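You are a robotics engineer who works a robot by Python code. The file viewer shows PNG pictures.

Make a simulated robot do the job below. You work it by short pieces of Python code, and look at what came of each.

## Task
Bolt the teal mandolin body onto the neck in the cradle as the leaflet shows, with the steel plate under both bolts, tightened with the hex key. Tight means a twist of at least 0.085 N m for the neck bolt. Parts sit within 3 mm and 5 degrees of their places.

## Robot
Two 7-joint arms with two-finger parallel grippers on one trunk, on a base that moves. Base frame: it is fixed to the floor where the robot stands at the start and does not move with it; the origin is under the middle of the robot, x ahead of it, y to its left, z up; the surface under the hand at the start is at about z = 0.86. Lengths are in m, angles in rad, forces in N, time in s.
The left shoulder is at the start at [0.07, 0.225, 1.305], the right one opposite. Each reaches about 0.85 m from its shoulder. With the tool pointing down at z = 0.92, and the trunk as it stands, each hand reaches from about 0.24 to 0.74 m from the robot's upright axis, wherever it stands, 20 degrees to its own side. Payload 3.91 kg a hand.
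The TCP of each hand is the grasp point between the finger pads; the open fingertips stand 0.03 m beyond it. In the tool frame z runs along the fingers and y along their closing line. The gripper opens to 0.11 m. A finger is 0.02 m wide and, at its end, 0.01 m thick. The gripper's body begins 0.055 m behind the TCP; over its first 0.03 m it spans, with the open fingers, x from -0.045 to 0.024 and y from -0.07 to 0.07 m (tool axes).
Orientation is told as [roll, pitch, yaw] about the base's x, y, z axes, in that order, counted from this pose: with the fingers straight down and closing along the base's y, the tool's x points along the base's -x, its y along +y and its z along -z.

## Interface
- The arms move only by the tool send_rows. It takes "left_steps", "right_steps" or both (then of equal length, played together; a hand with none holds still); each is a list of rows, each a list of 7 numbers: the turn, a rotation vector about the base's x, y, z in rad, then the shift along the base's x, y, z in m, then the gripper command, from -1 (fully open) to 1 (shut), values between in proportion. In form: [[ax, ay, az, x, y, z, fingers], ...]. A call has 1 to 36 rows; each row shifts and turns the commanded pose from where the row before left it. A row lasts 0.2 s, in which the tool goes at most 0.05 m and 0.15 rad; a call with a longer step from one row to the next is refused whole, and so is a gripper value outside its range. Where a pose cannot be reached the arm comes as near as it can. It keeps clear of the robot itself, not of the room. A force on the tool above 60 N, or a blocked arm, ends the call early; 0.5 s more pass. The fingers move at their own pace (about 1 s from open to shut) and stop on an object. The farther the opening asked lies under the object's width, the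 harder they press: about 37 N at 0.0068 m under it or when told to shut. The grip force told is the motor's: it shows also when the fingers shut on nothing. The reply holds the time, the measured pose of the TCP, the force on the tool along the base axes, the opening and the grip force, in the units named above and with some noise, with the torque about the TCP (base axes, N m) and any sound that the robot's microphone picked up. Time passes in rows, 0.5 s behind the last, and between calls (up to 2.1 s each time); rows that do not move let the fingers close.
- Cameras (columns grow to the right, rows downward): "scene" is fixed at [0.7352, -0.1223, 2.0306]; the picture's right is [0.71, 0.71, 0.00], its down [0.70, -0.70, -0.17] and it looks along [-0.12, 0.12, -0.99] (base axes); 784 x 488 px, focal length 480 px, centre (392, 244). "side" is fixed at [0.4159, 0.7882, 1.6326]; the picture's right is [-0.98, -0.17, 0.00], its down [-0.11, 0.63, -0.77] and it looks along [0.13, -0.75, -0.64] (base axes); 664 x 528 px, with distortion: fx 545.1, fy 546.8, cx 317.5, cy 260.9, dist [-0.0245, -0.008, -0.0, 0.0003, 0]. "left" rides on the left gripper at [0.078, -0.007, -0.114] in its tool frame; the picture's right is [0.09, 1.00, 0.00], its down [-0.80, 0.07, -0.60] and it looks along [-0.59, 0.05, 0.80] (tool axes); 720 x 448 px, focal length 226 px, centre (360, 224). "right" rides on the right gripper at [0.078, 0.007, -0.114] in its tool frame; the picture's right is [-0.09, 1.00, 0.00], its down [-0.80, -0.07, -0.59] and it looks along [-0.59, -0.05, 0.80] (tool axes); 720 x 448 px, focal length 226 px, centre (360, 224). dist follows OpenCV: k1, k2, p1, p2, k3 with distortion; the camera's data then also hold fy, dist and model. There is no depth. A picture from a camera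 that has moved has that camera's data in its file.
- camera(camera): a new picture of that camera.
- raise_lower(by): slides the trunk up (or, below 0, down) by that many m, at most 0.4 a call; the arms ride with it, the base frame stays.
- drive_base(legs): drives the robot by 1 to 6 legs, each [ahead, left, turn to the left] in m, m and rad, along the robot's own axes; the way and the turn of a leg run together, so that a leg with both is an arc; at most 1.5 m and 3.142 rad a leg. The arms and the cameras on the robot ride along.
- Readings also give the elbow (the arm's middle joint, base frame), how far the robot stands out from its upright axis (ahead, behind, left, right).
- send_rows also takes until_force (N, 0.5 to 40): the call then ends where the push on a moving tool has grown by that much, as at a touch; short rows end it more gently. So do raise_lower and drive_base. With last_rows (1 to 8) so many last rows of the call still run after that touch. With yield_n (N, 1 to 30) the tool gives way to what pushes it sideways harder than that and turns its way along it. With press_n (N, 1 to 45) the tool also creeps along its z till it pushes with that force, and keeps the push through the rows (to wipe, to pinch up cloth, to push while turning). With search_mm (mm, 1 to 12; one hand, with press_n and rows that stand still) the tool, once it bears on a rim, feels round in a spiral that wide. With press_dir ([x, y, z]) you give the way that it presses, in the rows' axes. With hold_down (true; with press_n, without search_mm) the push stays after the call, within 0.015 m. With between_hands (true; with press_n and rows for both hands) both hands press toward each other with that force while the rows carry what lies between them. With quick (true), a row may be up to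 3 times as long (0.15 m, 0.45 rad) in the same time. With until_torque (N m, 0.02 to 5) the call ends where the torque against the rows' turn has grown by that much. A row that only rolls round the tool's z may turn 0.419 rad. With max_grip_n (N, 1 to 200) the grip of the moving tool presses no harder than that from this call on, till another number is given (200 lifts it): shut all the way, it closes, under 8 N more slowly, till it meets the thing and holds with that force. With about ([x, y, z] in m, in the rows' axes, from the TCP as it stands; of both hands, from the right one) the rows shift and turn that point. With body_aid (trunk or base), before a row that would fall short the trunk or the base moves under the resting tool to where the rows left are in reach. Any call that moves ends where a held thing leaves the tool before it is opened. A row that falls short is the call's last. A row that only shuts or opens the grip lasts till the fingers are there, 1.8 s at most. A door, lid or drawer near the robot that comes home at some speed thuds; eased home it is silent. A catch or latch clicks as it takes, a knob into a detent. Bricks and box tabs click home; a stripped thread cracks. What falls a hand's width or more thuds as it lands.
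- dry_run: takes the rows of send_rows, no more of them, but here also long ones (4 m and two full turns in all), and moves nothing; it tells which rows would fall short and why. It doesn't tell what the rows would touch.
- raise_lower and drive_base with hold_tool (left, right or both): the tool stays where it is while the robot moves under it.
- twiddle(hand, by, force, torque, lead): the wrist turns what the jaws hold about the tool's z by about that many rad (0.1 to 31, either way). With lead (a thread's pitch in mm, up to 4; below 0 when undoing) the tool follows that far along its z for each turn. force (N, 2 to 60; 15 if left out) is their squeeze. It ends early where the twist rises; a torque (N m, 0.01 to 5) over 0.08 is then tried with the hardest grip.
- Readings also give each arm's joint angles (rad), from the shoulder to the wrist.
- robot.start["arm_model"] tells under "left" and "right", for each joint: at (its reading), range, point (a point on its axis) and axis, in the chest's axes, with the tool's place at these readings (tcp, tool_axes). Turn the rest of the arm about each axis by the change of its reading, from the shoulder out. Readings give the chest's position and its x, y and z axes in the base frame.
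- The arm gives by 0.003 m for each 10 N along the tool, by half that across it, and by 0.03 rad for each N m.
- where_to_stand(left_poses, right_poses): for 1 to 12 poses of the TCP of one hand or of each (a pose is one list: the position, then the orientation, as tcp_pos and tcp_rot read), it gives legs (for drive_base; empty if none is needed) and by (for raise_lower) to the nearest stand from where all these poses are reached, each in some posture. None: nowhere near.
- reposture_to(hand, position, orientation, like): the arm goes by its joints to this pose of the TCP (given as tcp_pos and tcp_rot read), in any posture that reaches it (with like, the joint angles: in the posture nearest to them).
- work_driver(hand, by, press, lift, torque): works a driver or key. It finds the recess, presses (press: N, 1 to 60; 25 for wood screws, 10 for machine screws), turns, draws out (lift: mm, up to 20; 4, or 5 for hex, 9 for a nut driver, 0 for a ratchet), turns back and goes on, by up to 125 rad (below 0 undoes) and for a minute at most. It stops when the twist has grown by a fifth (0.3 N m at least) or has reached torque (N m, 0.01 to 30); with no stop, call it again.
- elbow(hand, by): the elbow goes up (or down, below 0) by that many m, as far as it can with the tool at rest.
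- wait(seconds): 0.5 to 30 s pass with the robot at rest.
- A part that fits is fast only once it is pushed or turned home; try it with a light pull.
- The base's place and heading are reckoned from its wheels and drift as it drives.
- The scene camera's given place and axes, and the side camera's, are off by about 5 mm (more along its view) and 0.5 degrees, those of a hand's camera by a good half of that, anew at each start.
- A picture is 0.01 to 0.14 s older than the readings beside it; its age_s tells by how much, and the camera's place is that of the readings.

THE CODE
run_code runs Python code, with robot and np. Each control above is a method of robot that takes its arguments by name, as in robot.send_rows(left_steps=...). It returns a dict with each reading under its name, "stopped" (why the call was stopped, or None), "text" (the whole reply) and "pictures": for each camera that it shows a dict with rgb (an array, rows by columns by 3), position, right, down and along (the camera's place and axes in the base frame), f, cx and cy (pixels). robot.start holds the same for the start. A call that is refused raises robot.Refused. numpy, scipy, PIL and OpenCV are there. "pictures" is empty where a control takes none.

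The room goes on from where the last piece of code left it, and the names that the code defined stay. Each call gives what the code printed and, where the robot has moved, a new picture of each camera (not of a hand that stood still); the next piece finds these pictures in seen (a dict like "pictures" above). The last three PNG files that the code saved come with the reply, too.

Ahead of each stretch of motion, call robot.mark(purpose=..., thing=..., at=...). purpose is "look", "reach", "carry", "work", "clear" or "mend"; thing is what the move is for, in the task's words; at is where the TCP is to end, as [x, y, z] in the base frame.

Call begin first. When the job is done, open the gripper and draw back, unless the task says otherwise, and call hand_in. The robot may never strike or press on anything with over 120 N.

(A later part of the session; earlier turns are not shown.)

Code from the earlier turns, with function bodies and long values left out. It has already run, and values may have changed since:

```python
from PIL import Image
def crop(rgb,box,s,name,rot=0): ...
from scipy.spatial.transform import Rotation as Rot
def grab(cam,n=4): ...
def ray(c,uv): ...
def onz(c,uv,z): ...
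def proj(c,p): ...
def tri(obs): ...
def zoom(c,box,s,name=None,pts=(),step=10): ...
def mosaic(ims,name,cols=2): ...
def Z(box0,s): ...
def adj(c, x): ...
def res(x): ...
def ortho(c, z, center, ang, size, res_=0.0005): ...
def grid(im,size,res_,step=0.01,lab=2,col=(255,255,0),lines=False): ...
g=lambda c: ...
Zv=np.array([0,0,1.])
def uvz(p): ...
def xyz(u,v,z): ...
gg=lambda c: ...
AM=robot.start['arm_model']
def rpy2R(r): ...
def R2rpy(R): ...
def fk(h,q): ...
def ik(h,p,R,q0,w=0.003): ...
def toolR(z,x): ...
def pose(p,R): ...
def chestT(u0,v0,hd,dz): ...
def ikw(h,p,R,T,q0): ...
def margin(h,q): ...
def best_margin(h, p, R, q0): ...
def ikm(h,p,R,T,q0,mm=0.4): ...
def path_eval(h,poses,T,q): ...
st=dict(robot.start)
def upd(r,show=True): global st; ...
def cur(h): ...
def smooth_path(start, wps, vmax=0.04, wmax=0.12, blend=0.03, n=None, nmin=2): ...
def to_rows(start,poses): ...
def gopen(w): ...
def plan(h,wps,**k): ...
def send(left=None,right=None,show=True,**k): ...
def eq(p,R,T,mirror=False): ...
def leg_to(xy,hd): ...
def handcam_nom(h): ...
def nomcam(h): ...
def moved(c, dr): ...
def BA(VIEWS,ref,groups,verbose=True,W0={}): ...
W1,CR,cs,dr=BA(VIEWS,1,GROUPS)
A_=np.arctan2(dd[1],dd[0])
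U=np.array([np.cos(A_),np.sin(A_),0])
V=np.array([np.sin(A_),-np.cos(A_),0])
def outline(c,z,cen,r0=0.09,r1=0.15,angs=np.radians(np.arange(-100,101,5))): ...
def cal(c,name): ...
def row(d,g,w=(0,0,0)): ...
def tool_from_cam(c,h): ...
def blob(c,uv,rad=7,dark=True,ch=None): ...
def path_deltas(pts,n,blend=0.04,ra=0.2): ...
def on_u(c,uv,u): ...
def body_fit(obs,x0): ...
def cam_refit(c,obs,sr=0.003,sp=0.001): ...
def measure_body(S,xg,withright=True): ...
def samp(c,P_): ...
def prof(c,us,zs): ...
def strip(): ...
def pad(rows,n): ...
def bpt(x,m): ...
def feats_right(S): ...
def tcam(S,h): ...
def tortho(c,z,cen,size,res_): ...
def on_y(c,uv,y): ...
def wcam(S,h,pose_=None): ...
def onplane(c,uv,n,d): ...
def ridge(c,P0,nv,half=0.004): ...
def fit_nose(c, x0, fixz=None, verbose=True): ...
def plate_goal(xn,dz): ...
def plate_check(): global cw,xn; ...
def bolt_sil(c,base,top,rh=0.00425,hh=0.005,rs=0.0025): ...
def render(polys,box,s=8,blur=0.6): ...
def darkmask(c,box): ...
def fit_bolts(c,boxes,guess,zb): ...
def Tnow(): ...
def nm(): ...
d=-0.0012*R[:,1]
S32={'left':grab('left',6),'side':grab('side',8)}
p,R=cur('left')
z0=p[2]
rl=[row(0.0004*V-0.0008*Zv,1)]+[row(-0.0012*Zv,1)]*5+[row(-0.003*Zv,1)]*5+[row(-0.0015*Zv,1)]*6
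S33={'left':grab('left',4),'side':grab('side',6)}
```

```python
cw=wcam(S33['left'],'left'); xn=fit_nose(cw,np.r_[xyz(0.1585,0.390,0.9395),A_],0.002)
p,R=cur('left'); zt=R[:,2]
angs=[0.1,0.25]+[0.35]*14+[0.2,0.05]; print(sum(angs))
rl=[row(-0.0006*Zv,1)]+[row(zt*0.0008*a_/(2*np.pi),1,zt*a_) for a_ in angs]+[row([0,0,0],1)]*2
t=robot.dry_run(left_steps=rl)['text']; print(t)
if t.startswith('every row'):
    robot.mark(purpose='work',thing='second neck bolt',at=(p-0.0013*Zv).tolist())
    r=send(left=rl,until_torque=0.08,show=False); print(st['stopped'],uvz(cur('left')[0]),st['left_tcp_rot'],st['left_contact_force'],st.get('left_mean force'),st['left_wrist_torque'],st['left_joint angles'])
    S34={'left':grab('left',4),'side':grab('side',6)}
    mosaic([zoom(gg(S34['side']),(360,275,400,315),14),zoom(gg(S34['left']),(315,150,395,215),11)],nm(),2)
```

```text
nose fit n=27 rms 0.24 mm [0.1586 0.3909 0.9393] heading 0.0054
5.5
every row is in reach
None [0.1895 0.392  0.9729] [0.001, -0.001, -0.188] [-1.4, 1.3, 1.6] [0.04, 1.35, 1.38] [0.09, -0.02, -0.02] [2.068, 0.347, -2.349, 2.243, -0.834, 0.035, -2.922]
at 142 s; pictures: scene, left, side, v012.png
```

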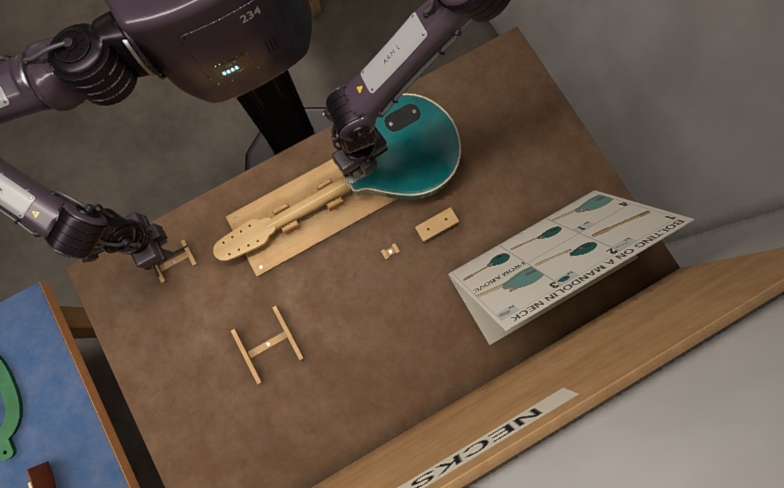

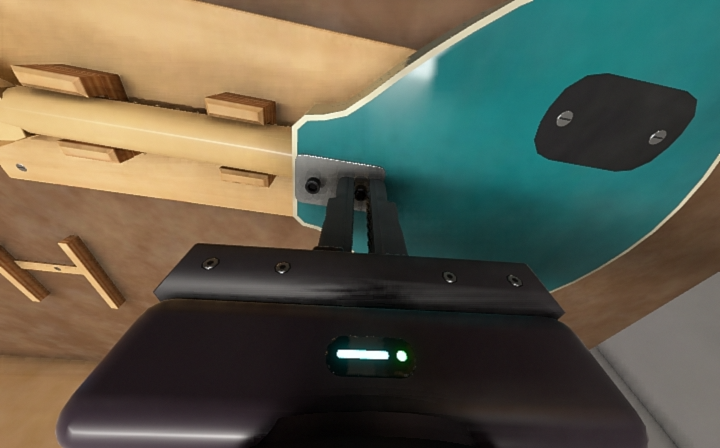

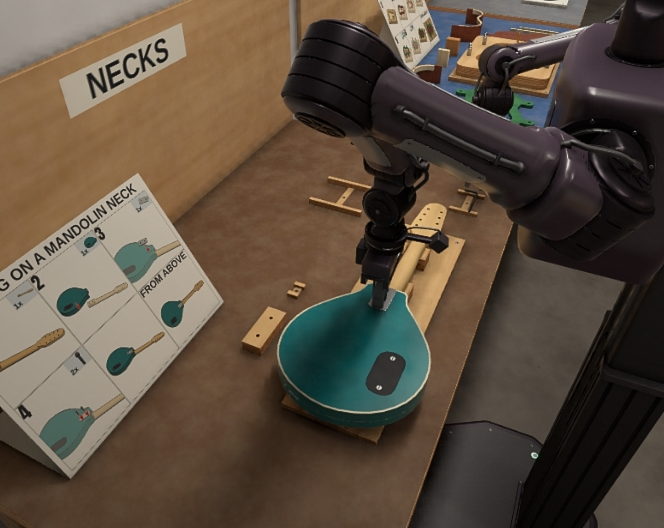

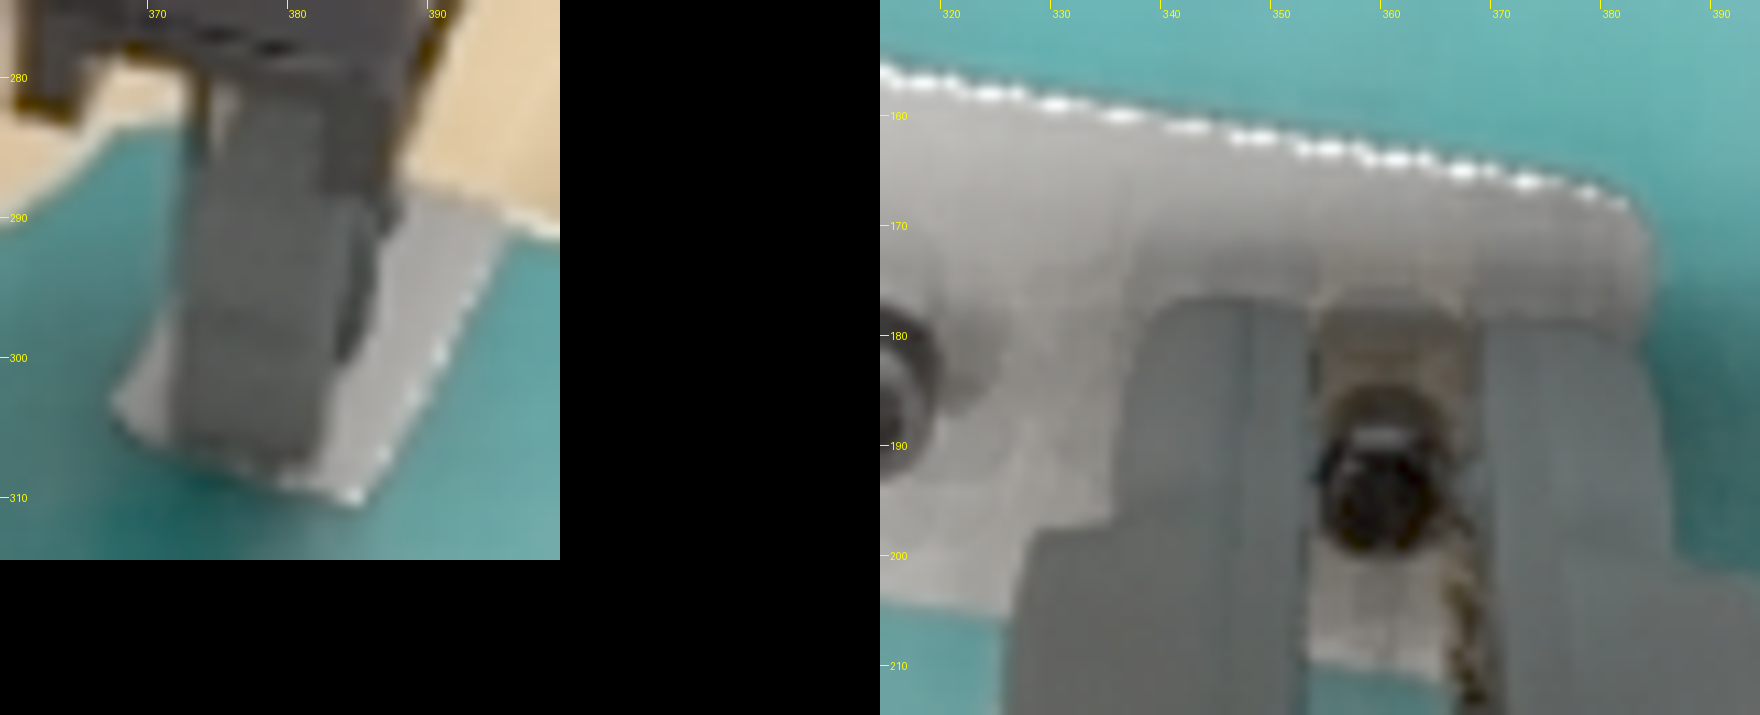

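```python
r=send(left=[row(0.0008*Zv,1),row(0.0008*Zv,1),row(0.0006*Zv,1)]+[row([0,0,0],1)]*3,show=False); print(st['stopped'],uvz(cur('left')[0]),st['left_mean force'],st['left_opening'])
```

```text
None [0.1895 0.3914 0.9743] [1.91, 1.07, -5.17] 0.0085
at 143 s; pictures: scene, side
```

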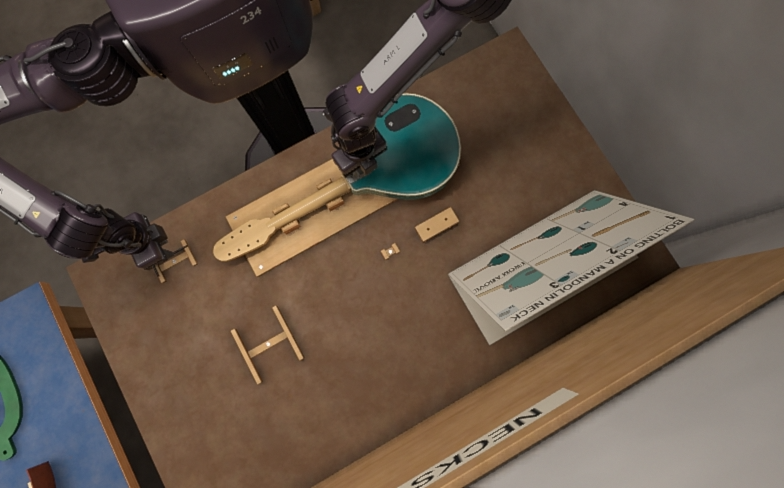

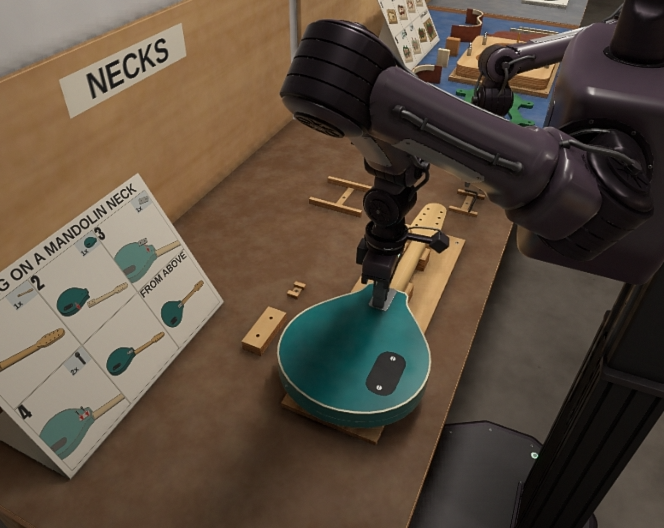

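```python
S35={'right':grab('right',6)}
cw=wcam(S35['right'],'right'); sz=(0.11,0.13)
grid(ortho(gg(cw),0.8712,xyz(-0.316,0.335,0),A_+np.pi/2,sz,0.00012),sz,0.00012,step=0.002,lab=5,lines=True).save(nm())
print(uvz(cur('right')[0]),st['right_tcp_rot'],[ (n,uvz(W1[n])) for n in ('k1','k3','k6','k8')])
T=Tnow(); qR=np.array(st['right_joint angles'])
Rk=toolR(-Zv,-U)
qlift,_=ikm('right',xyz(-0.298,0.326,0.95),Rk,T,qR)
def fkw(h,q,T): p,R,pts_=fk(h,q); return T[1]@p+T[0],T[1]@R,pts_@T[1].T+T[0]
for app in (55,70,85):
  for pos in ([0.0,0.47,1.02],[0.05,0.47,1.02],[0.05,0.52,1.02]):
    zt=np.cos(np.radians(app))*V+np.sin(np.radians(app))*U
    q,e=ikm('right',xyz(*pos)-0.024*zt,toolR(zt,Zv),T,[1.19,1.25,-2.13,1.87,0.58,0.68,-2.03])
    ql,el=ikm('left',xyz(*pos)+0.06*Zv,toolR(-Zv,-np.cross(Zv,zt)),T,[1.9,0.3,-2,2,-1.1,0,-0.3])
    print(app,pos,'%.4f'%e,np.round(margin('right',q),2),q,'elbow',uvz(fkw('right',q,T)[2][3]),'L',np.round(margin('left',ql),2),ql[6].round(2))
```

```text
[-0.2981  0.3276  0.9555] [-0.001, -0.01, 1.299] [('k1', array([-0.3639,  0.3751,  0.8675])), ('k3', array([-0.364 ,  0.3043,  0.8673])), ('k6', array([-0.2698,  0.374 ,  0.8675])), ('k8', array([-0.2705,  0.3043,  0.8673]))]
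55 [0.0, 0.47, 1.02] 0.0000 [0.07 5.  ] [ 0.3504  1.537  -2.035   2.1685  1.399   0.3937 -2.2545] elbow [-0.335   0.3898  1.2793] L [0.01 2.  ] -0.91
55 [0.05, 0.47, 1.02] 0.0000 [0.19 5.  ] [ 0.0581  1.4589 -1.6418  2.2281  1.2724  0.3032 -2.3841] elbow [-0.3319  0.3887  1.2554] L [0.01 2.  ] -0.99
55 [0.05, 0.52, 1.02] 0.0000 [0.25 5.  ] [ 0.4657  1.4904 -1.9076  2.1523  1.2162  0.2379 -2.2367] elbow [-0.3274  0.3995  1.2674] L [0.01 2.  ] -1.11
70 [0.0, 0.47, 1.02] 0.0000 [0.31 5.  ] [ 0.6638  1.658  -2.188   2.0853  1.1527  0.6347 -2.1318] elbow [-0.3443  0.3759  1.3092] L [0.01 2.  ] -0.65
70 [0.05, 0.47, 1.02] 0.0000 [0.36 4.  ] [ 0.7173  1.5824 -2.1724  2.1518  1.0606  0.5129 -2.2321] elbow [-0.3365  0.3891  1.2914] L [0.01 2.  ] -0.73
70 [0.05, 0.52, 1.02] 0.0000 [0.4 3. ] [ 0.86    1.5796 -2.1703  2.0551  1.0011  0.4974 -2.0972] elbow [-0.3348  0.3918  1.2911] L [0.01 2.  ] -0.85
85 [0.0, 0.47, 1.02] 0.0000 [0.39 3.  ] [ 0.8372  1.7072 -2.1718  1.9861  0.9076  0.8878 -2.0739] elbow [-0.3489  0.3664  1.3165] L [0.01 2.  ] -0.39
85 [0.05, 0.47, 1.02] 0.0000 [0.4 3. ] [ 0.9014  1.6416 -2.1698  2.0552  0.7989  0.7612 -2.1594] elbow [-0.3421  0.3799  1.3027] L [0.01 2.  ] -0.47
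85 [0.05, 0.52, 1.02] 0.0000 [0.4 3. ] [ 1.0074  1.5923 -2.168   1.9308  0.8102  0.7699 -2.0155] elbow [-0.3353  0.3914  1.2938] L [0.01 2.  ] -0.59
at 143 s; pictures: v013.png
```

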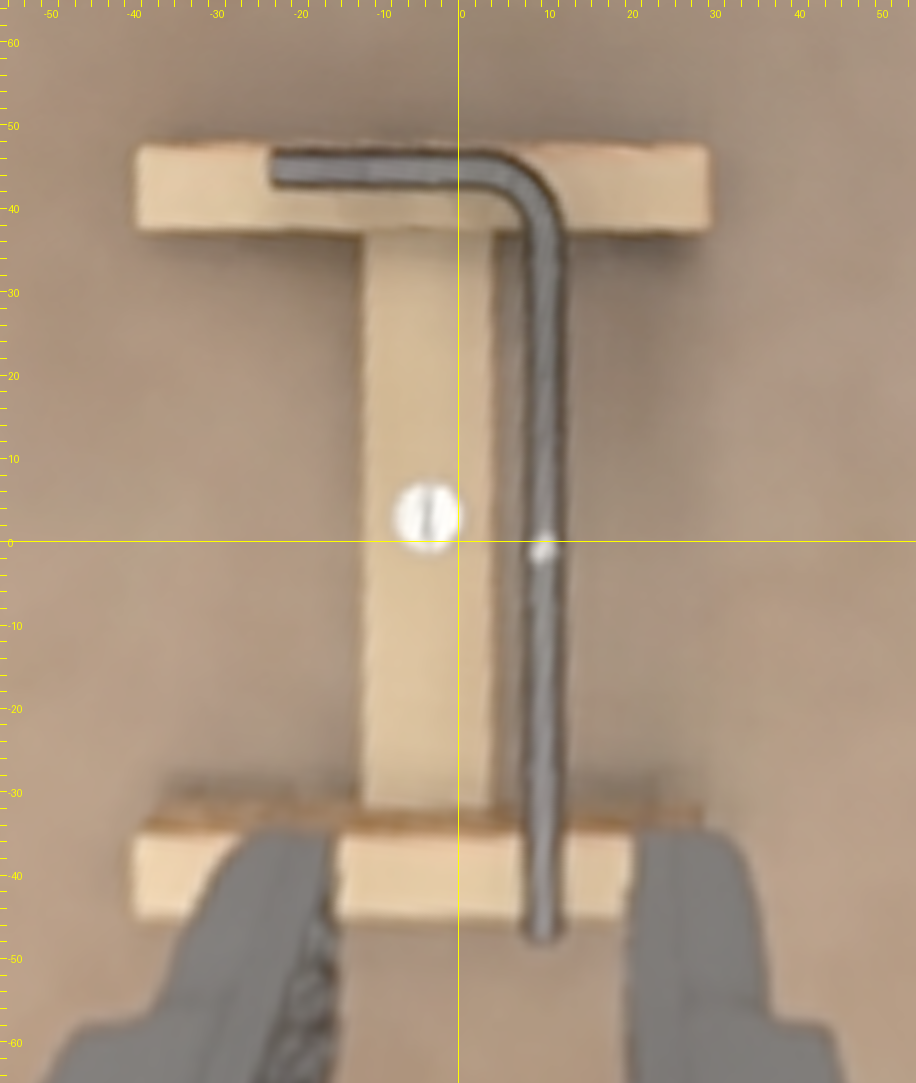

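```python
qLn=np.array(st['left_joint angles'])
for app,pos in ((70,[0.05,0.50,1.02]),(70,[0.08,0.48,1.02]),(75,[0.10,0.50,1.02])):
    zt=np.cos(np.radians(app))*V+np.sin(np.radians(app))*U
    q0=qLn.copy(); q0[6]=-0.3
    ql,el=ikm('left',xyz(*pos)+0.06*Zv,toolR(-Zv,-np.cross(Zv,zt)),T,q0)
    q,e=ikm('right',xyz(*pos)-0.024*zt,toolR(zt,Zv),T,[0.86,1.58,-2.17,2.05,1.0,0.5,-2.1])
    print(pos,ql,el,margin('left',ql),q,margin('right',q))
app=75; KP=xyz(0.10,0.50,1.02); zt=np.cos(np.radians(app))*V+np.sin(np.radians(app))*U
Rh=toolR(zt,Zv); RLh=toolR(-Zv,-np.cross(Zv,zt))
for t in np.linspace(0,1,11):
    p_,R_,pts_=fkw('right',qlift+(q-qlift)*t,T); print(t.round(1),uvz(p_),uvz(R_[:,2]),uvz(R_[:,0]),'wrist',uvz(pts_[5]),'elbow',uvz(pts_[3]))
```

```text
[0.05, 0.5, 1.02] [ 1.7521 -0.3964 -1.6348  1.2226 -1.3749  0.1982 -0.8035] 0.031901948588374945 (np.float64(0.005000000000028371), np.int64(2)) [ 0.8012  1.5846 -2.1666  2.0966  1.0229  0.5021 -2.1503] (np.float64(0.3990176544801325), np.int64(3))
[0.08, 0.48, 1.02] [ 1.7598 -0.3964 -1.6362  1.2278 -1.4599  0.214  -0.8154] 0.010120909408491509 (np.float64(0.00500000000000006), np.int64(2)) [ 0.7803  1.5211 -2.1672  2.1575  1.0162  0.4266 -2.2476] (np.float64(0.3557434942273545), np.int64(4))
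[0.1, 0.5, 1.02] [ 1.7662 -0.3964 -1.6649  1.1447 -1.4611  0.238  -0.8136] 0.007886121693187026 (np.float64(0.00500000000000006), np.int64(2)) [ 0.8929  1.4994 -2.1471  2.0958  0.8965  0.4545 -2.1753] (np.float64(0.41744929804156206), np.int64(4))
0.0 [-0.298  0.326  0.95 ] [ 0. -0. -1.] [-1.0001 -0.     -0.0001] wrist [-0.2979  0.3261  1.14  ] elbow [-0.3033  0.2929  1.4985]
0.1 [-0.2585  0.3501  0.9312] [ 0.1497  0.0738 -0.986 ] [-0.9587  0.2551 -0.1265] wrist [-0.2868  0.336   1.1185] elbow [-0.3198  0.2974  1.4755]
0.2 [-0.2175  0.3741  0.9191] [ 0.2942  0.143  -0.945 ] [-0.8437  0.5036 -0.1865] wrist [-0.2733  0.3469  1.0987] elbow [-0.3333  0.3036  1.4514]
0.3 [-0.176   0.3975  0.9137] [ 0.4302  0.2046 -0.8793] [-0.6757  0.7189 -0.1634] wrist [-0.2577  0.3585  1.0808] elbow [-0.3436  0.3115  1.4267]
0.4 [-0.1347  0.4194  0.9145] [ 0.5551  0.256  -0.7915] [-0.4818  0.8746 -0.0551] wrist [-0.2401  0.3707  1.0649] elbow [-0.3505  0.3212  1.402 ]
0.5 [-0.0943  0.4394  0.9212] [ 0.6665  0.295  -0.6848] [-0.2907  0.9486  0.1257] wrist [-0.2208  0.3833  1.0513] elbow [-0.354   0.3325  1.3776]
0.6 [-0.0552  0.4568  0.9331] [ 0.7623  0.3198 -0.5628] [-0.1282  0.9269  0.353 ] wrist [-0.2     0.396   1.0401] elbow [-0.3543  0.3454  1.3541]
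0.7 [-0.0182  0.4713  0.9497] [ 0.8411  0.3292 -0.4294] [-0.0136  0.8064  0.5914] wrist [-0.178   0.4087  1.0313] elbow [-0.3511  0.3596  1.3318]
0.8 [0.0164 0.4824 0.9702] [ 0.9017  0.3222 -0.2884] [0.0434 0.5962 0.8017] wrist [-0.1549  0.4212  1.025 ] elbow [-0.3448  0.3749  1.3112]
0.9 [0.0482 0.49   0.9939] [ 0.9435  0.2987 -0.144 ] [0.0441 0.3173 0.9473] wrist [-0.1311  0.4332  1.0213] elbow [-0.3354  0.3911  1.2926]
1.0 [0.0768 0.4938 1.02  ] [0.966  0.2588 0.    ] [ 0. -0.  1.] wrist [-0.1067  0.4447  1.02  ] elbow [-0.3231  0.4079  1.2764]
at 143 s; pictures: none, as the robot has not moved
```

```python
import inspect
S=grab('side',3); Image.fromarray(S['rgb']).resize((1328,1056),Image.BICUBIC).save(nm())
C=grab('scene',3); Image.fromarray(C['rgb']).resize((1568,976),Image.BICUBIC).save(nm())
print(st['text'])
for h in ['left','right']: print(np.round(AM[h]['range'],2).tolist())
```

```text
time: 143.0
left_tcp_pos: [0.428, 0.0768, 0.9743]
left_tcp_rot: [0.003, 0.001, -0.184]
left_contact_force: [-0.3, 1.3, -7.2]
left_mean force: [1.91, 1.07, -5.17]
left_wrist_torque: [0.02, -0.05, 0.03]
left_opening: 0.0085
left_grasp_force: 25.8
left_joint angles: [2.068, 0.346, -2.346, 2.25, -0.838, 0.033, -2.913]
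left_elbow: [0.4794, 0.2832, 1.4317]
right_tcp_pos: [0.2349, -0.3755, 0.9555]
right_tcp_rot: [-0.001, -0.01, 1.299]
right_contact_force: [0.8, 0.9, -0.3]
right_mean force: [-0.14, 0.19, -0.03]
right_wrist_torque: [-0.01, -0.01, 0.0]
right_opening: 0.0238
right_grasp_force: 0.1
right_joint angles: [1.632, 1.838, -1.981, 2.304, -1.307, -0.239, 0.45]
right_elbow: [-0.0371, -0.4376, 1.2958]
left joints allow a turn about the tool's z of: [0.175, -5.934]
trunk travel left (down, up): [-0.801, 0.139]
robot x, y, heading: [0.082, 0.0624, -0.261]
stands out: [0.4, 0.265, 0.385, 0.59]
chest position: [0.0879, 0.0616, 1.3067]
chest axes: [[0.9673, -0.2538, -0.0034], [0.2538, 0.9673, 0.0011], [0.003, -0.0019, 1.0]]
[[-1.15, 2.97], [-0.4, 2.57], [-2.57, 2.57], [0.03, 2.51], [-1.47, 1.47], [-2.01, 2.01], [-3.0, 3.0]]
[[-1.15, 2.97], [-0.4, 2.57], [-2.57, 2.57], [0.03, 2.51], [-1.47, 1.47], [-2.01, 2.01], [-3.0, 3.0]]
at 143 s; pictures: v014.png, v015.png
```

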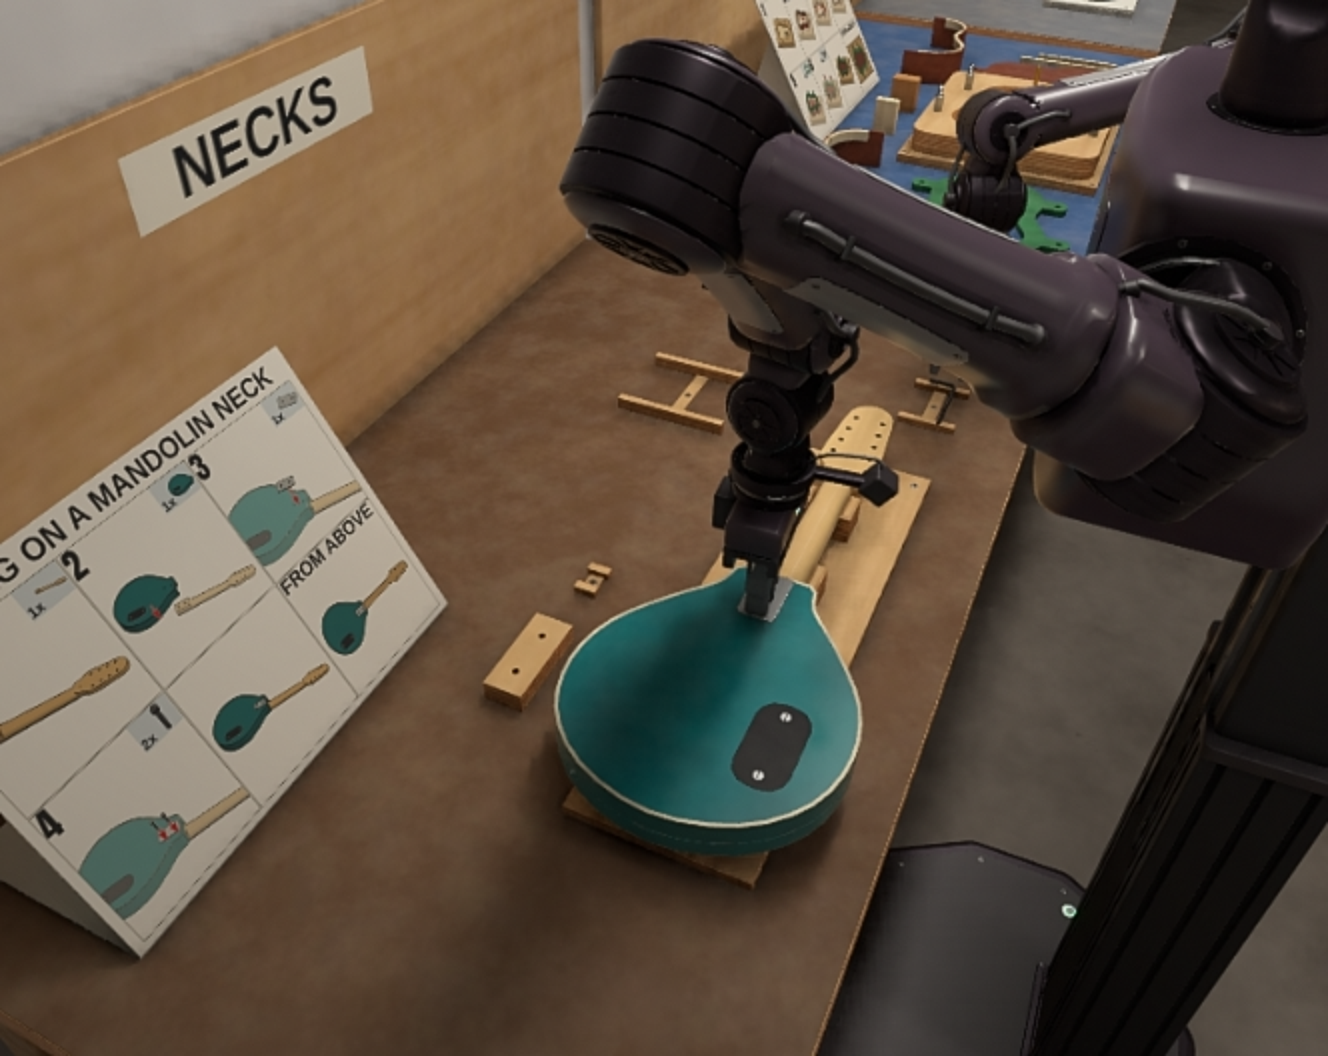

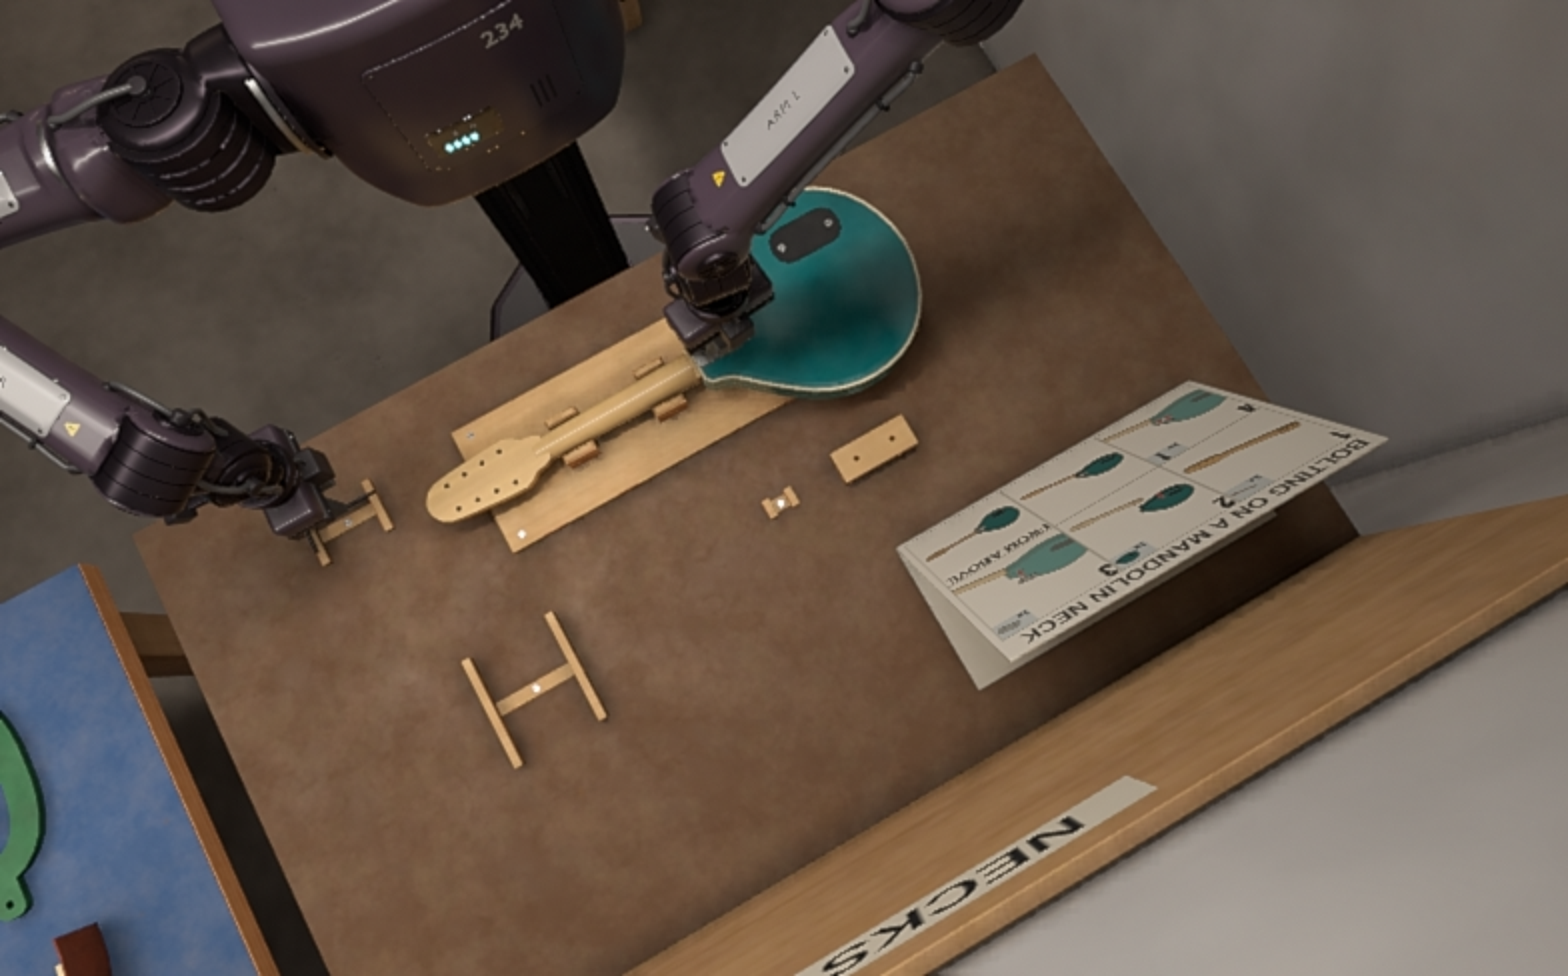

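```python
def ho(kp,app):
    a=np.radians(app); zt=np.cos(a)*V+np.sin(a)*U
    Rh=toolR(zt,Zv); RL=toolR(-Zv,Rh[:,1])
    return kp-0.024*zt,Rh,RL
pL,RL0=cur('left'); pR,RR0=cur('right')
def yawR(R,a): return Rot.from_rotvec([0,0,a]).as_matrix()@R
T=Tnow()
for (u,v,z,app) in [(0.10,0.50,1.02,72),(0.10,0.46,1.02,72),(0.05,0.46,1.02,72),(0.05,0.50,1.0,72),(0.0,0.46,1.02,70),(0.12,0.46,1.02,75),(0.10,0.42,1.03,75)]:
    kp=xyz(u,v,z); ph,Rh,RL=ho(kp,app)
    ang=Rot.from_matrix(RL@RL0.T).as_rotvec()[2]%(2*np.pi)
    wl=[(pL+[0,0,0.04],RL0,0.7),((pL+kp)/2+[0,0,0.11],yawR(RL0,ang/2),0.6),(kp+[0,0,0.12],RL,0.6),(kp+[0,0,0.055],RL,0.6)]
    rows=plan('left',wl,vmax=0.045,wmax=0.14)
    r=robot.dry_run(left_steps=rows)
    s=(*cur('left'),1); ps=smooth_path(s,wl)
    e,m,qs=path_eval('left',[(p,R) for p,R,g in ps],T,np.array(st['left_joint angles']))
    print((u,v,z,app),len(rows),round(ang,2),r['text'][:300].replace('\n',' | '),'\n   ik',round(e,4),np.round(qs[-1],2),margin('left',qs[-1]))
```

```text
(0.1, 0.5, 1.02, 72) 24 2.74 every row is in reach 
   ik 0.0079 [ 1.75 -0.4  -1.66  1.14 -1.46  0.22 -0.87] (np.float64(0.005000000000000671), np.int64(2))
(0.1, 0.46, 1.02, 72) 24 2.74 every row is in reach 
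   ik 0.0 [ 2.05 -0.39 -1.9   1.42 -1.12  0.52 -0.56] (np.float64(0.012849634230607698), np.int64(2))
(0.05, 0.46, 1.02, 72) 24 2.74 every row is in reach 
   ik 0.0193 [ 1.75 -0.4  -1.62  1.33 -1.42  0.19 -0.67] (np.float64(0.005000000000000893), np.int64(2))
(0.05, 0.5, 1.0, 72) 24 2.74 every row is in reach 
   ik 0.0323 [ 1.64 -0.4  -1.62  1.2  -1.4   0.09 -0.81] (np.float64(0.005000000009890371), np.int64(2))
(0.0, 0.46, 1.02, 70) 24 2.7 every row is in reach 
   ik 0.0464 [ 1.75 -0.4  -1.62  1.38 -1.3   0.17 -0.63] (np.float64(0.005000000000051186), np.int64(2))
(0.12, 0.46, 1.02, 75) 25 2.79 every row is in reach 
   ik 0.0 [ 2.05 -0.33 -1.91  1.47 -1.12  0.51 -0.53] (np.float64(0.0695667051198669), np.int64(2))
(0.1, 0.42, 1.03, 75) 25 2.79 every row is in reach 
   ik 0.0 [ 2.1  -0.31 -1.84  1.61 -1.11  0.49 -0.39] (np.float64(0.08692312832466292), np.int64(2))
at 143 s; pictures: scene, side
```

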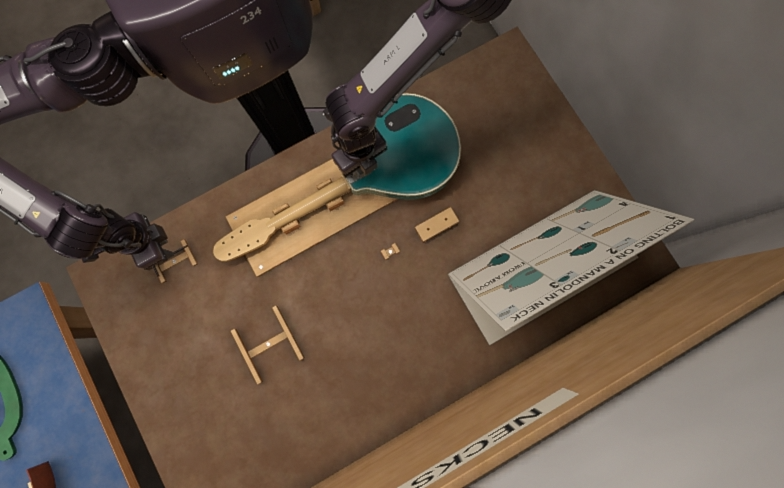

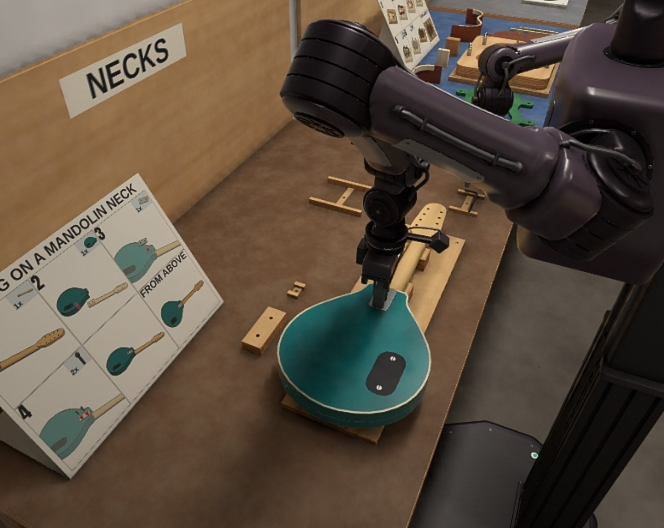

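```python
rng=np.random.default_rng(0)
def best(h,p,R,T,qref,n=10):
    out=[]
    for i in range(n):
        q0=qref+rng.normal(0,0.5,7)*(i>0)
        q=q0
        for k in range(4): q,e=ikm(h,p,R,T,q)
        if e<0.002: out.append((round(float(margin(h,q)[0]),2),int(margin(h,q)[1]),np.round(q,2).tolist()))
    out.sort(reverse=True); return out[:2]
qLr=np.array([2.05,-0.1,-1.9,1.6,-1.1,0.5,-0.4]); qRr=np.array([0.89,1.50,-2.15,2.10,0.90,0.45,-2.18])
for (u,v,z,app) in [(0.10,0.50,1.02,72),(0.10,0.48,1.0,72),(0.10,0.46,1.0,72),(0.05,0.46,1.0,72),(0.14,0.48,1.0,75),(0.10,0.42,1.01,75)]:
    kp=xyz(u,v,z); ph,Rh,RL=ho(kp,app)
    print((u,v,z,app)); print('  L',best('left',kp+[0,0,0.055],RL,T,qLr,6)); print('  L+',best('left',kp+[0,0,0.11],RL,T,qLr,4)); print('  R',best('right',ph,Rh,T,qRr,4))
```

```text
(0.1, 0.5, 1.02, 72)
  L []
  L+ []
  R [(0.4, 4, [0.88, 1.49, -2.17, 2.12, 0.95, 0.4, -2.2]), (0.4, 4, [0.87, 1.49, -2.16, 2.12, 0.95, 0.4, -2.2])]
(0.1, 0.48, 1.0, 72)
  L [(0.01, 2, [1.71, -0.4, -1.69, 1.2, -1.46, 0.19, -0.82]), (0.01, 2, [1.71, -0.4, -1.69, 1.2, -1.46, 0.19, -0.82])]
  L+ [(0.01, 2, [1.98, -0.4, -1.75, 1.26, -1.36, 0.47, -0.75]), (0.01, 2, [1.98, -0.4, -1.75, 1.26, -1.36, 0.47, -0.75])]
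  R [(0.42, 4, [0.53, 1.43, -1.89, 2.09, 0.97, 0.42, -2.25]), (0.4, 3, [0.79, 1.41, -2.17, 2.08, 1.03, 0.4, -2.24])]
(0.1, 0.46, 1.0, 72)
  L [(0.01, 2, [1.99, -0.4, -1.91, 1.41, -1.13, 0.47, -0.57]), (0.01, 2, [1.99, -0.4, -1.91, 1.41, -1.13, 0.47, -0.57])]
  L+ [(0.03, 2, [2.16, -0.37, -1.88, 1.43, -1.1, 0.62, -0.55]), (0.03, 2, [2.16, -0.37, -1.88, 1.43, -1.1, 0.62, -0.55])]
  R [(0.4, 4, [0.73, 1.41, -2.17, 2.12, 1.05, 0.4, -2.3]), (0.4, 4, [0.73, 1.41, -2.17, 2.12, 1.05, 0.4, -2.3])]
(0.05, 0.46, 1.0, 72)
  L []
  L+ []
  R [(0.39, 5, [0.27, 1.52, -1.75, 2.09, 1.07, 0.55, -2.24]), (0.38, 5, [0.5, 1.52, -1.99, 2.08, 1.09, 0.54, -2.23])]
(0.14, 0.48, 1.0, 75)
  L [(0.08, 2, [1.98, -0.32, -1.95, 1.39, -1.12, 0.47, -0.62]), (0.08, 2, [1.98, -0.32, -1.95, 1.39, -1.12, 0.47, -0.62])]
  L+ [(0.09, 2, [2.14, -0.31, -1.93, 1.42, -1.11, 0.62, -0.59]), (0.09, 2, [2.14, -0.31, -1.93, 1.42, -1.11, 0.62, -0.59])]
  R [(0.42, 3, [0.84, 1.33, -2.15, 2.07, 0.95, 0.34, -2.25]), (0.4, 3, [0.86, 1.33, -2.17, 2.07, 0.96, 0.34, -2.24])]
(0.1, 0.42, 1.01, 75)
  L [(0.08, 2, [2.04, -0.33, -1.85, 1.6, -1.11, 0.43, -0.4]), (0.08, 2, [2.04, -0.33, -1.85, 1.6, -1.11, 0.43, -0.4])]
  L+ [(0.11, 2, [2.2, -0.29, -1.81, 1.62, -1.09, 0.59, -0.38]), (0.11, 2, [2.2, -0.29, -1.81, 1.62, -1.09, 0.59, -0.38])]
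  R [(0.31, 4, [0.67, 1.45, -2.17, 2.2, 1.0, 0.46, -2.4]), (0.31, 4, [0.67, 1.45, -2.17, 2.2, 1.0, 0.46, -2.4])]
at 143 s; pictures: none, as the robot has not moved
```

```python
T=Tnow()
for TT in [T,(T[0],T[1].T)]:
    for h in ['left','right']:
        print(h,np.round(fkw(h,np.array(st[h+'_joint angles']),TT)[0],3),st[h+'_tcp_pos'])
```

```text
left [0.374 0.241 0.978] [0.428, 0.0768, 0.9743]
right [ 0.429 -0.248  0.961] [0.2349, -0.3755, 0.9555]
left [0.423 0.079 0.976] [0.428, 0.0768, 0.9743]
right [ 0.231 -0.374  0.958] [0.2349, -0.3755, 0.9555]
at 143 s; pictures: none, as the robot has not moved
```

```python
def Tnow(): return np.array(st['chest position']),np.array(st['chest axes']).T
T=Tnow()
qLr=np.array([2.05,0.2,-2.1,1.8,-1.0,0.3,-0.4])
for (u,v,z,app) in [(0.10,0.50,1.02,72),(0.10,0.48,1.0,72),(0.05,0.50,1.02,70),(0.05,0.46,1.02,70),(0.0,0.48,1.02,65),(0.05,0.48,1.02,60),(0.08,0.48,1.02,60),(0.05,0.48,1.02,45)]:
    kp=xyz(u,v,z); ph,Rh,RL=ho(kp,app)
    print((u,v,z,app)); print('  L',best('left',kp+[0,0,0.055],RL,T,qLr,4)[:1]); print('  L+',best('left',kp+[0,0,0.11],RL,T,qLr,3)[:1]); print('  R',best('right',ph,Rh,T,qRr,5))
```

```text
(0.1, 0.5, 1.02, 72)
  L [(0.41, 5, [2.11, 0.17, -2.09, 1.78, -1.05, 0.44, -0.32])]
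  L+ [(0.4, 5, [2.25, 0.18, -2.08, 1.78, -1.07, 0.58, -0.32])]
  R [(0.61, 4, [1.03, 0.96, -1.93, 1.9, 0.48, 0.38, -2.14]), (0.6, 4, [0.73, 0.99, -1.53, 1.91, 0.24, 0.41, -2.26])]
(0.1, 0.48, 1.0, 72)
  L [(0.4, 5, [2.06, 0.19, -2.07, 1.84, -1.07, 0.36, -0.28])]
  L+ [(0.4, 5, [2.21, 0.2, -2.05, 1.86, -1.07, 0.5, -0.26])]
  R [(0.61, 4, [0.77, 0.99, -1.69, 1.91, 0.35, 0.41, -2.28]), (0.5, 3, [1.06, 0.93, -2.06, 1.89, 0.58, 0.37, -2.16])]
(0.05, 0.5, 1.02, 70)
  L [(0.4, 5, [2.08, 0.02, -2.05, 1.65, -1.07, 0.47, -0.31])]
  L+ [(0.4, 5, [2.22, 0.03, -2.04, 1.66, -1.07, 0.61, -0.3])]
  R [(0.59, 4, [1.05, 1.09, -1.97, 1.92, 0.51, 0.45, -2.13]), (0.57, 3, [1.07, 1.09, -1.99, 1.92, 0.52, 0.45, -2.12])]
(0.05, 0.46, 1.02, 70)
  L [(0.44, 2, [2.13, 0.04, -2.03, 1.81, -1.02, 0.44, -0.18])]
  L+ [(0.4, 5, [2.24, 0.07, -1.98, 1.81, -1.07, 0.57, -0.19])]
  R [(0.48, 4, [1.05, 1.14, -2.05, 2.03, 0.54, 0.43, -2.21]), (0.48, 3, [1.07, 1.14, -2.08, 2.03, 0.56, 0.43, -2.2])]
(0.0, 0.48, 1.02, 65)
  L [(0.29, 2, [2.06, -0.11, -1.99, 1.58, -1.09, 0.48, -0.32])]
  L+ [(0.3, 2, [2.21, -0.1, -1.98, 1.59, -1.08, 0.63, -0.32])]
  R [(0.5, 4, [0.88, 1.27, -1.85, 2.01, 0.51, 0.5, -2.19]), (0.5, 4, [0.85, 1.27, -1.82, 2.01, 0.5, 0.5, -2.2])]
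(0.05, 0.48, 1.02, 60)
  L [(0.43, 5, [2.11, 0.03, -2.05, 1.73, -1.04, 0.46, -0.41])]
  L+ [(0.4, 5, [2.23, 0.05, -2.01, 1.74, -1.07, 0.59, -0.42])]
  R [(0.46, 4, [1.01, 1.11, -2.07, 2.05, 0.68, 0.25, -2.23]), (0.46, 4, [1.01, 1.1, -2.07, 2.05, 0.68, 0.25, -2.23])]
(0.08, 0.48, 1.02, 60)
  L [(0.44, 3, [2.18, 0.09, -2.12, 1.82, -0.95, 0.47, -0.41])]
  L+ [(0.43, 5, [2.27, 0.13, -2.05, 1.82, -1.03, 0.59, -0.43])]
  R [(0.47, 4, [0.99, 1.02, -2.05, 2.05, 0.69, 0.17, -2.25]), (0.46, 4, [0.9, 1.04, -1.93, 2.05, 0.63, 0.19, -2.28])]
(0.05, 0.48, 1.02, 45)
  L [(0.43, 2, [2.12, 0.03, -2.06, 1.74, -1.02, 0.47, -0.67])]
  L+ [(0.44, 2, [2.27, 0.04, -2.04, 1.75, -1.01, 0.61, -0.66])]
  R [(0.39, 4, [0.95, 1.0, -2.17, 2.12, 0.99, -0.03, -2.37]), (0.39, 4, [0.95, 1.0, -2.17, 2.12, 0.99, -0.03, -2.37])]
at 143 s; pictures: none, as the robot has not moved
```

```python
pL,RL0=cur('left')
robot.mark(purpose='clear',thing='neck bolt',at=[float(x) for x in pL+[0,0,0.045]])
g=gopen(0.018)
rows=[row([0,0,-0.0012],1.0),row([0,0,0],g)]
r=send(left=rows,show=False); print(st['left_opening'],st['left_contact_force'],st['left_tcp_pos'])
if st['left_opening']>0.014:
    rows=[row([0,0,d],g) for d in (0.006,0.014,0.016,0.010)]
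    r=send(left=rows)
Rr=grab('right',4); Image.fromarray(Rr['rgb']).resize((1440,896),Image.BICUBIC).save(nm())
```

```text
0.0185 [-0.1, 0.1, 0.0] [0.4269, 0.0754, 0.9737]
time: 145.4
left_tcp_pos: [0.4267, 0.0772, 1.0198]
left_tcp_rot: [0.003, 0.002, -0.184]
left_contact_force: [0.1, -0.6, -0.4]
left_wrist_torque: [0.0, 0.0, 0.01]
left_opening: 0.0185
left_grasp_force: 0.2
left_joint angles: [2.189, 0.405, -2.274, 2.311, -0.895, 0.154, -2.885]
left_elbow: [0.4647, 0.3053, 1.4591]
right_tcp_pos: [0.2346, -0.3756, 0.9555]
right_tcp_rot: [-0.001, -0.01, 1.299]
right_contact_force: [0.4, -0.2, 0.3]
right_wrist_torque: [-0.05, 0.0, 0.0]
right_opening: 0.0238
right_grasp_force: 0.0
right_joint angles: [1.632, 1.834, -1.981, 2.302, -1.306, -0.239, 0.452]
right_elbow: [-0.0385, -0.4421, 1.2953]
left joints allow a turn about the tool's z of: [0.175, -5.934]
trunk travel left (down, up): [-0.801, 0.139]
robot x, y, heading: [0.082, 0.0624, -0.261]
stands out: [0.382, 0.265, 0.402, 0.59]
chest position: [0.087, 0.0614, 1.3051]
chest axes: [[0.9673, -0.2538, -0.0026], [0.2538, 0.9673, 0.0013], [0.0021, -0.002, 1.0]]
at 145 s; pictures: scene, left, side, v016.png
```

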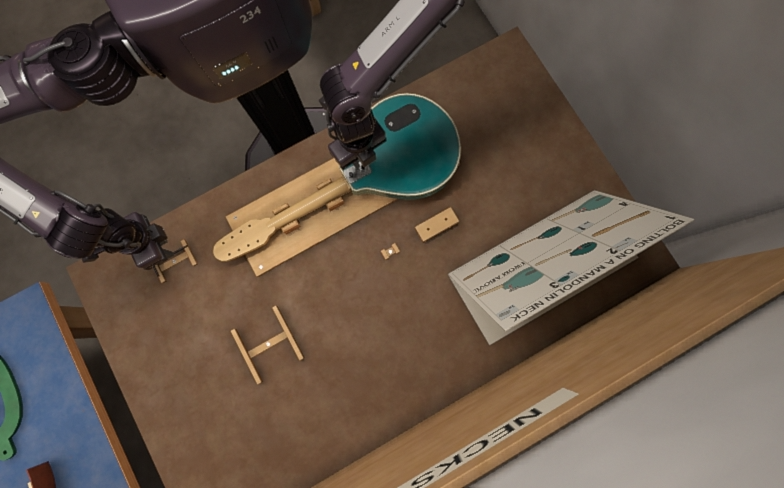

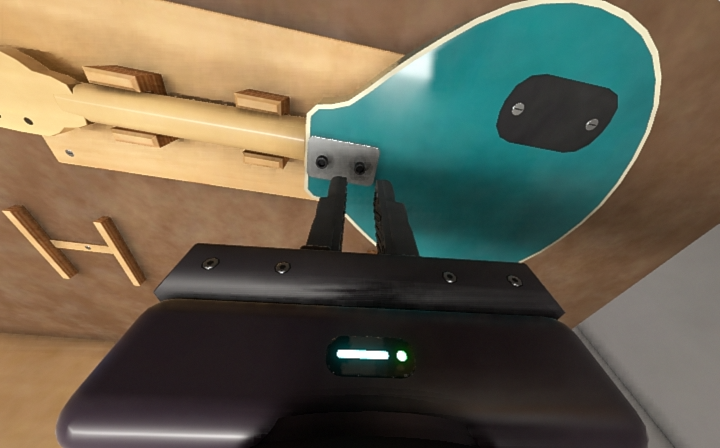

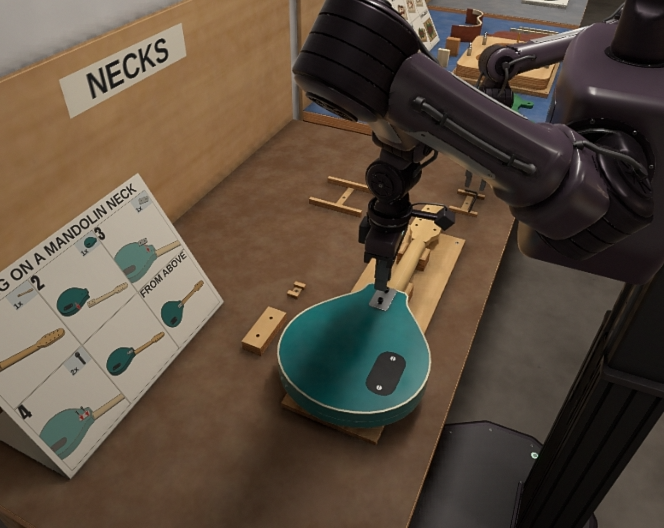

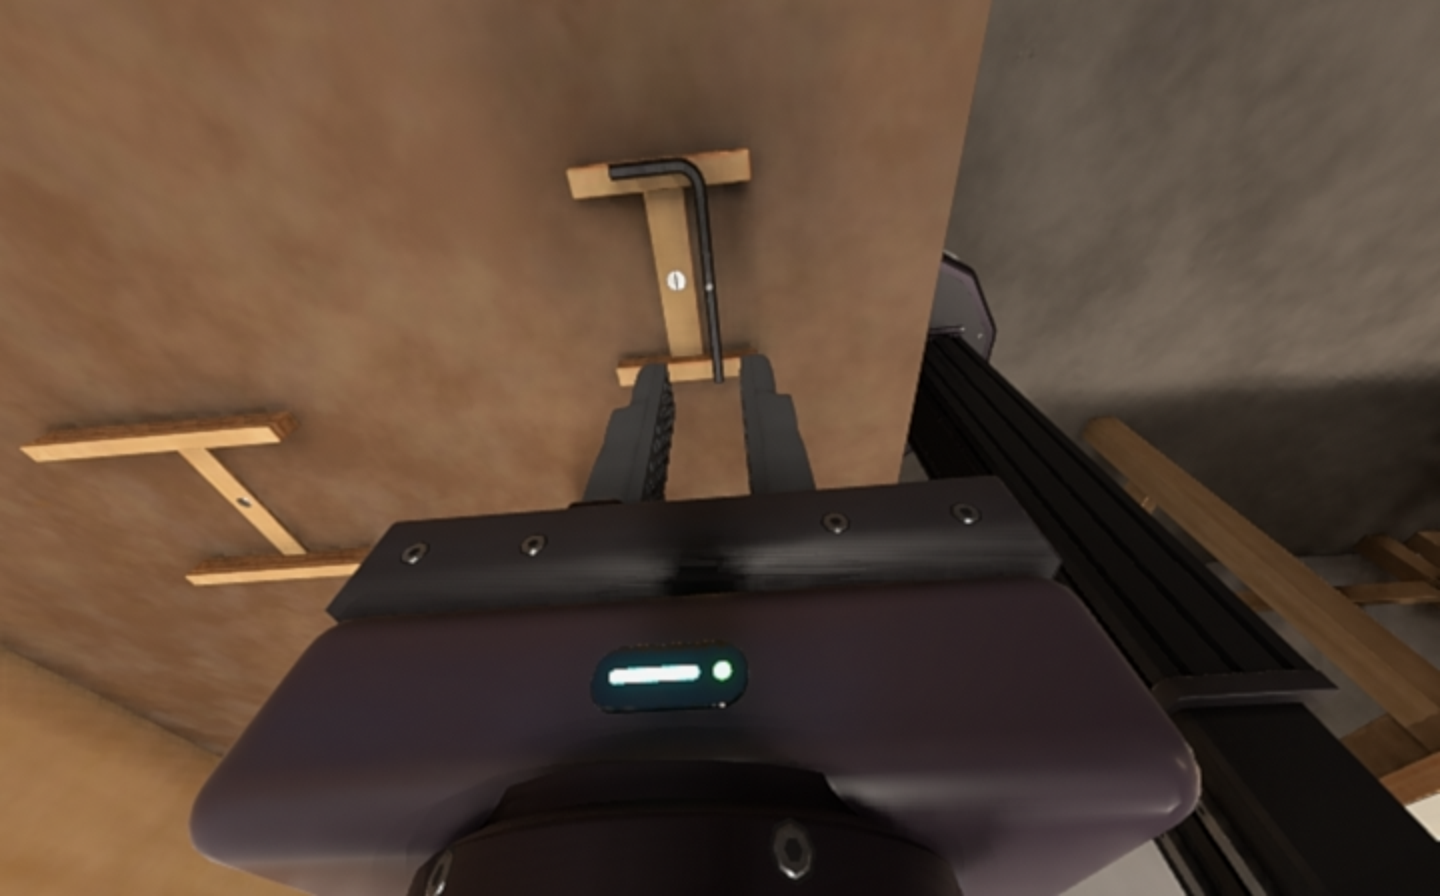

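```python
Lb=grab('left',6); Lb_pose=cur('left')
Rkey0=Rr; Rkey0_pose=cur('right')
cw=wcam(Rr,'right')
pts=[proj(cw,xyz(u,v,0.870)) for u,v in [(-0.268,0.3248),(-0.296,0.3248),(-0.35,0.3248),(-0.361,0.3575),(-0.361,0.335)]]
zoom(Rr,(270,60,400,210),7,nm(),pts)
for uv in [(359.3,190.5),(354.2,143),(349.3,95),(305,86),(335,82.5)]:
    print(uv,np.round(uvz(onz(cw,uv,0.870)),4))
print(np.round(uvz(cur('right')[0]),4), np.round(Rot.from_matrix(Rk@cur('right')[1].T).as_rotvec(),4))
```

```text
(359.3, 190.5) [-0.2686  0.3254  0.87  ]
(354.2, 143) [-0.3153  0.3254  0.87  ]
(349.3, 95) [-0.3519  0.3251  0.87  ]
(305, 86) [-0.361   0.3577  0.87  ]
(335, 82.5) [-0.3611  0.3348  0.87  ]
[-0.2983  0.3273  0.9555] [-0.0094  0.0037 -0.0017]
at 145 s; pictures: v017.png
```

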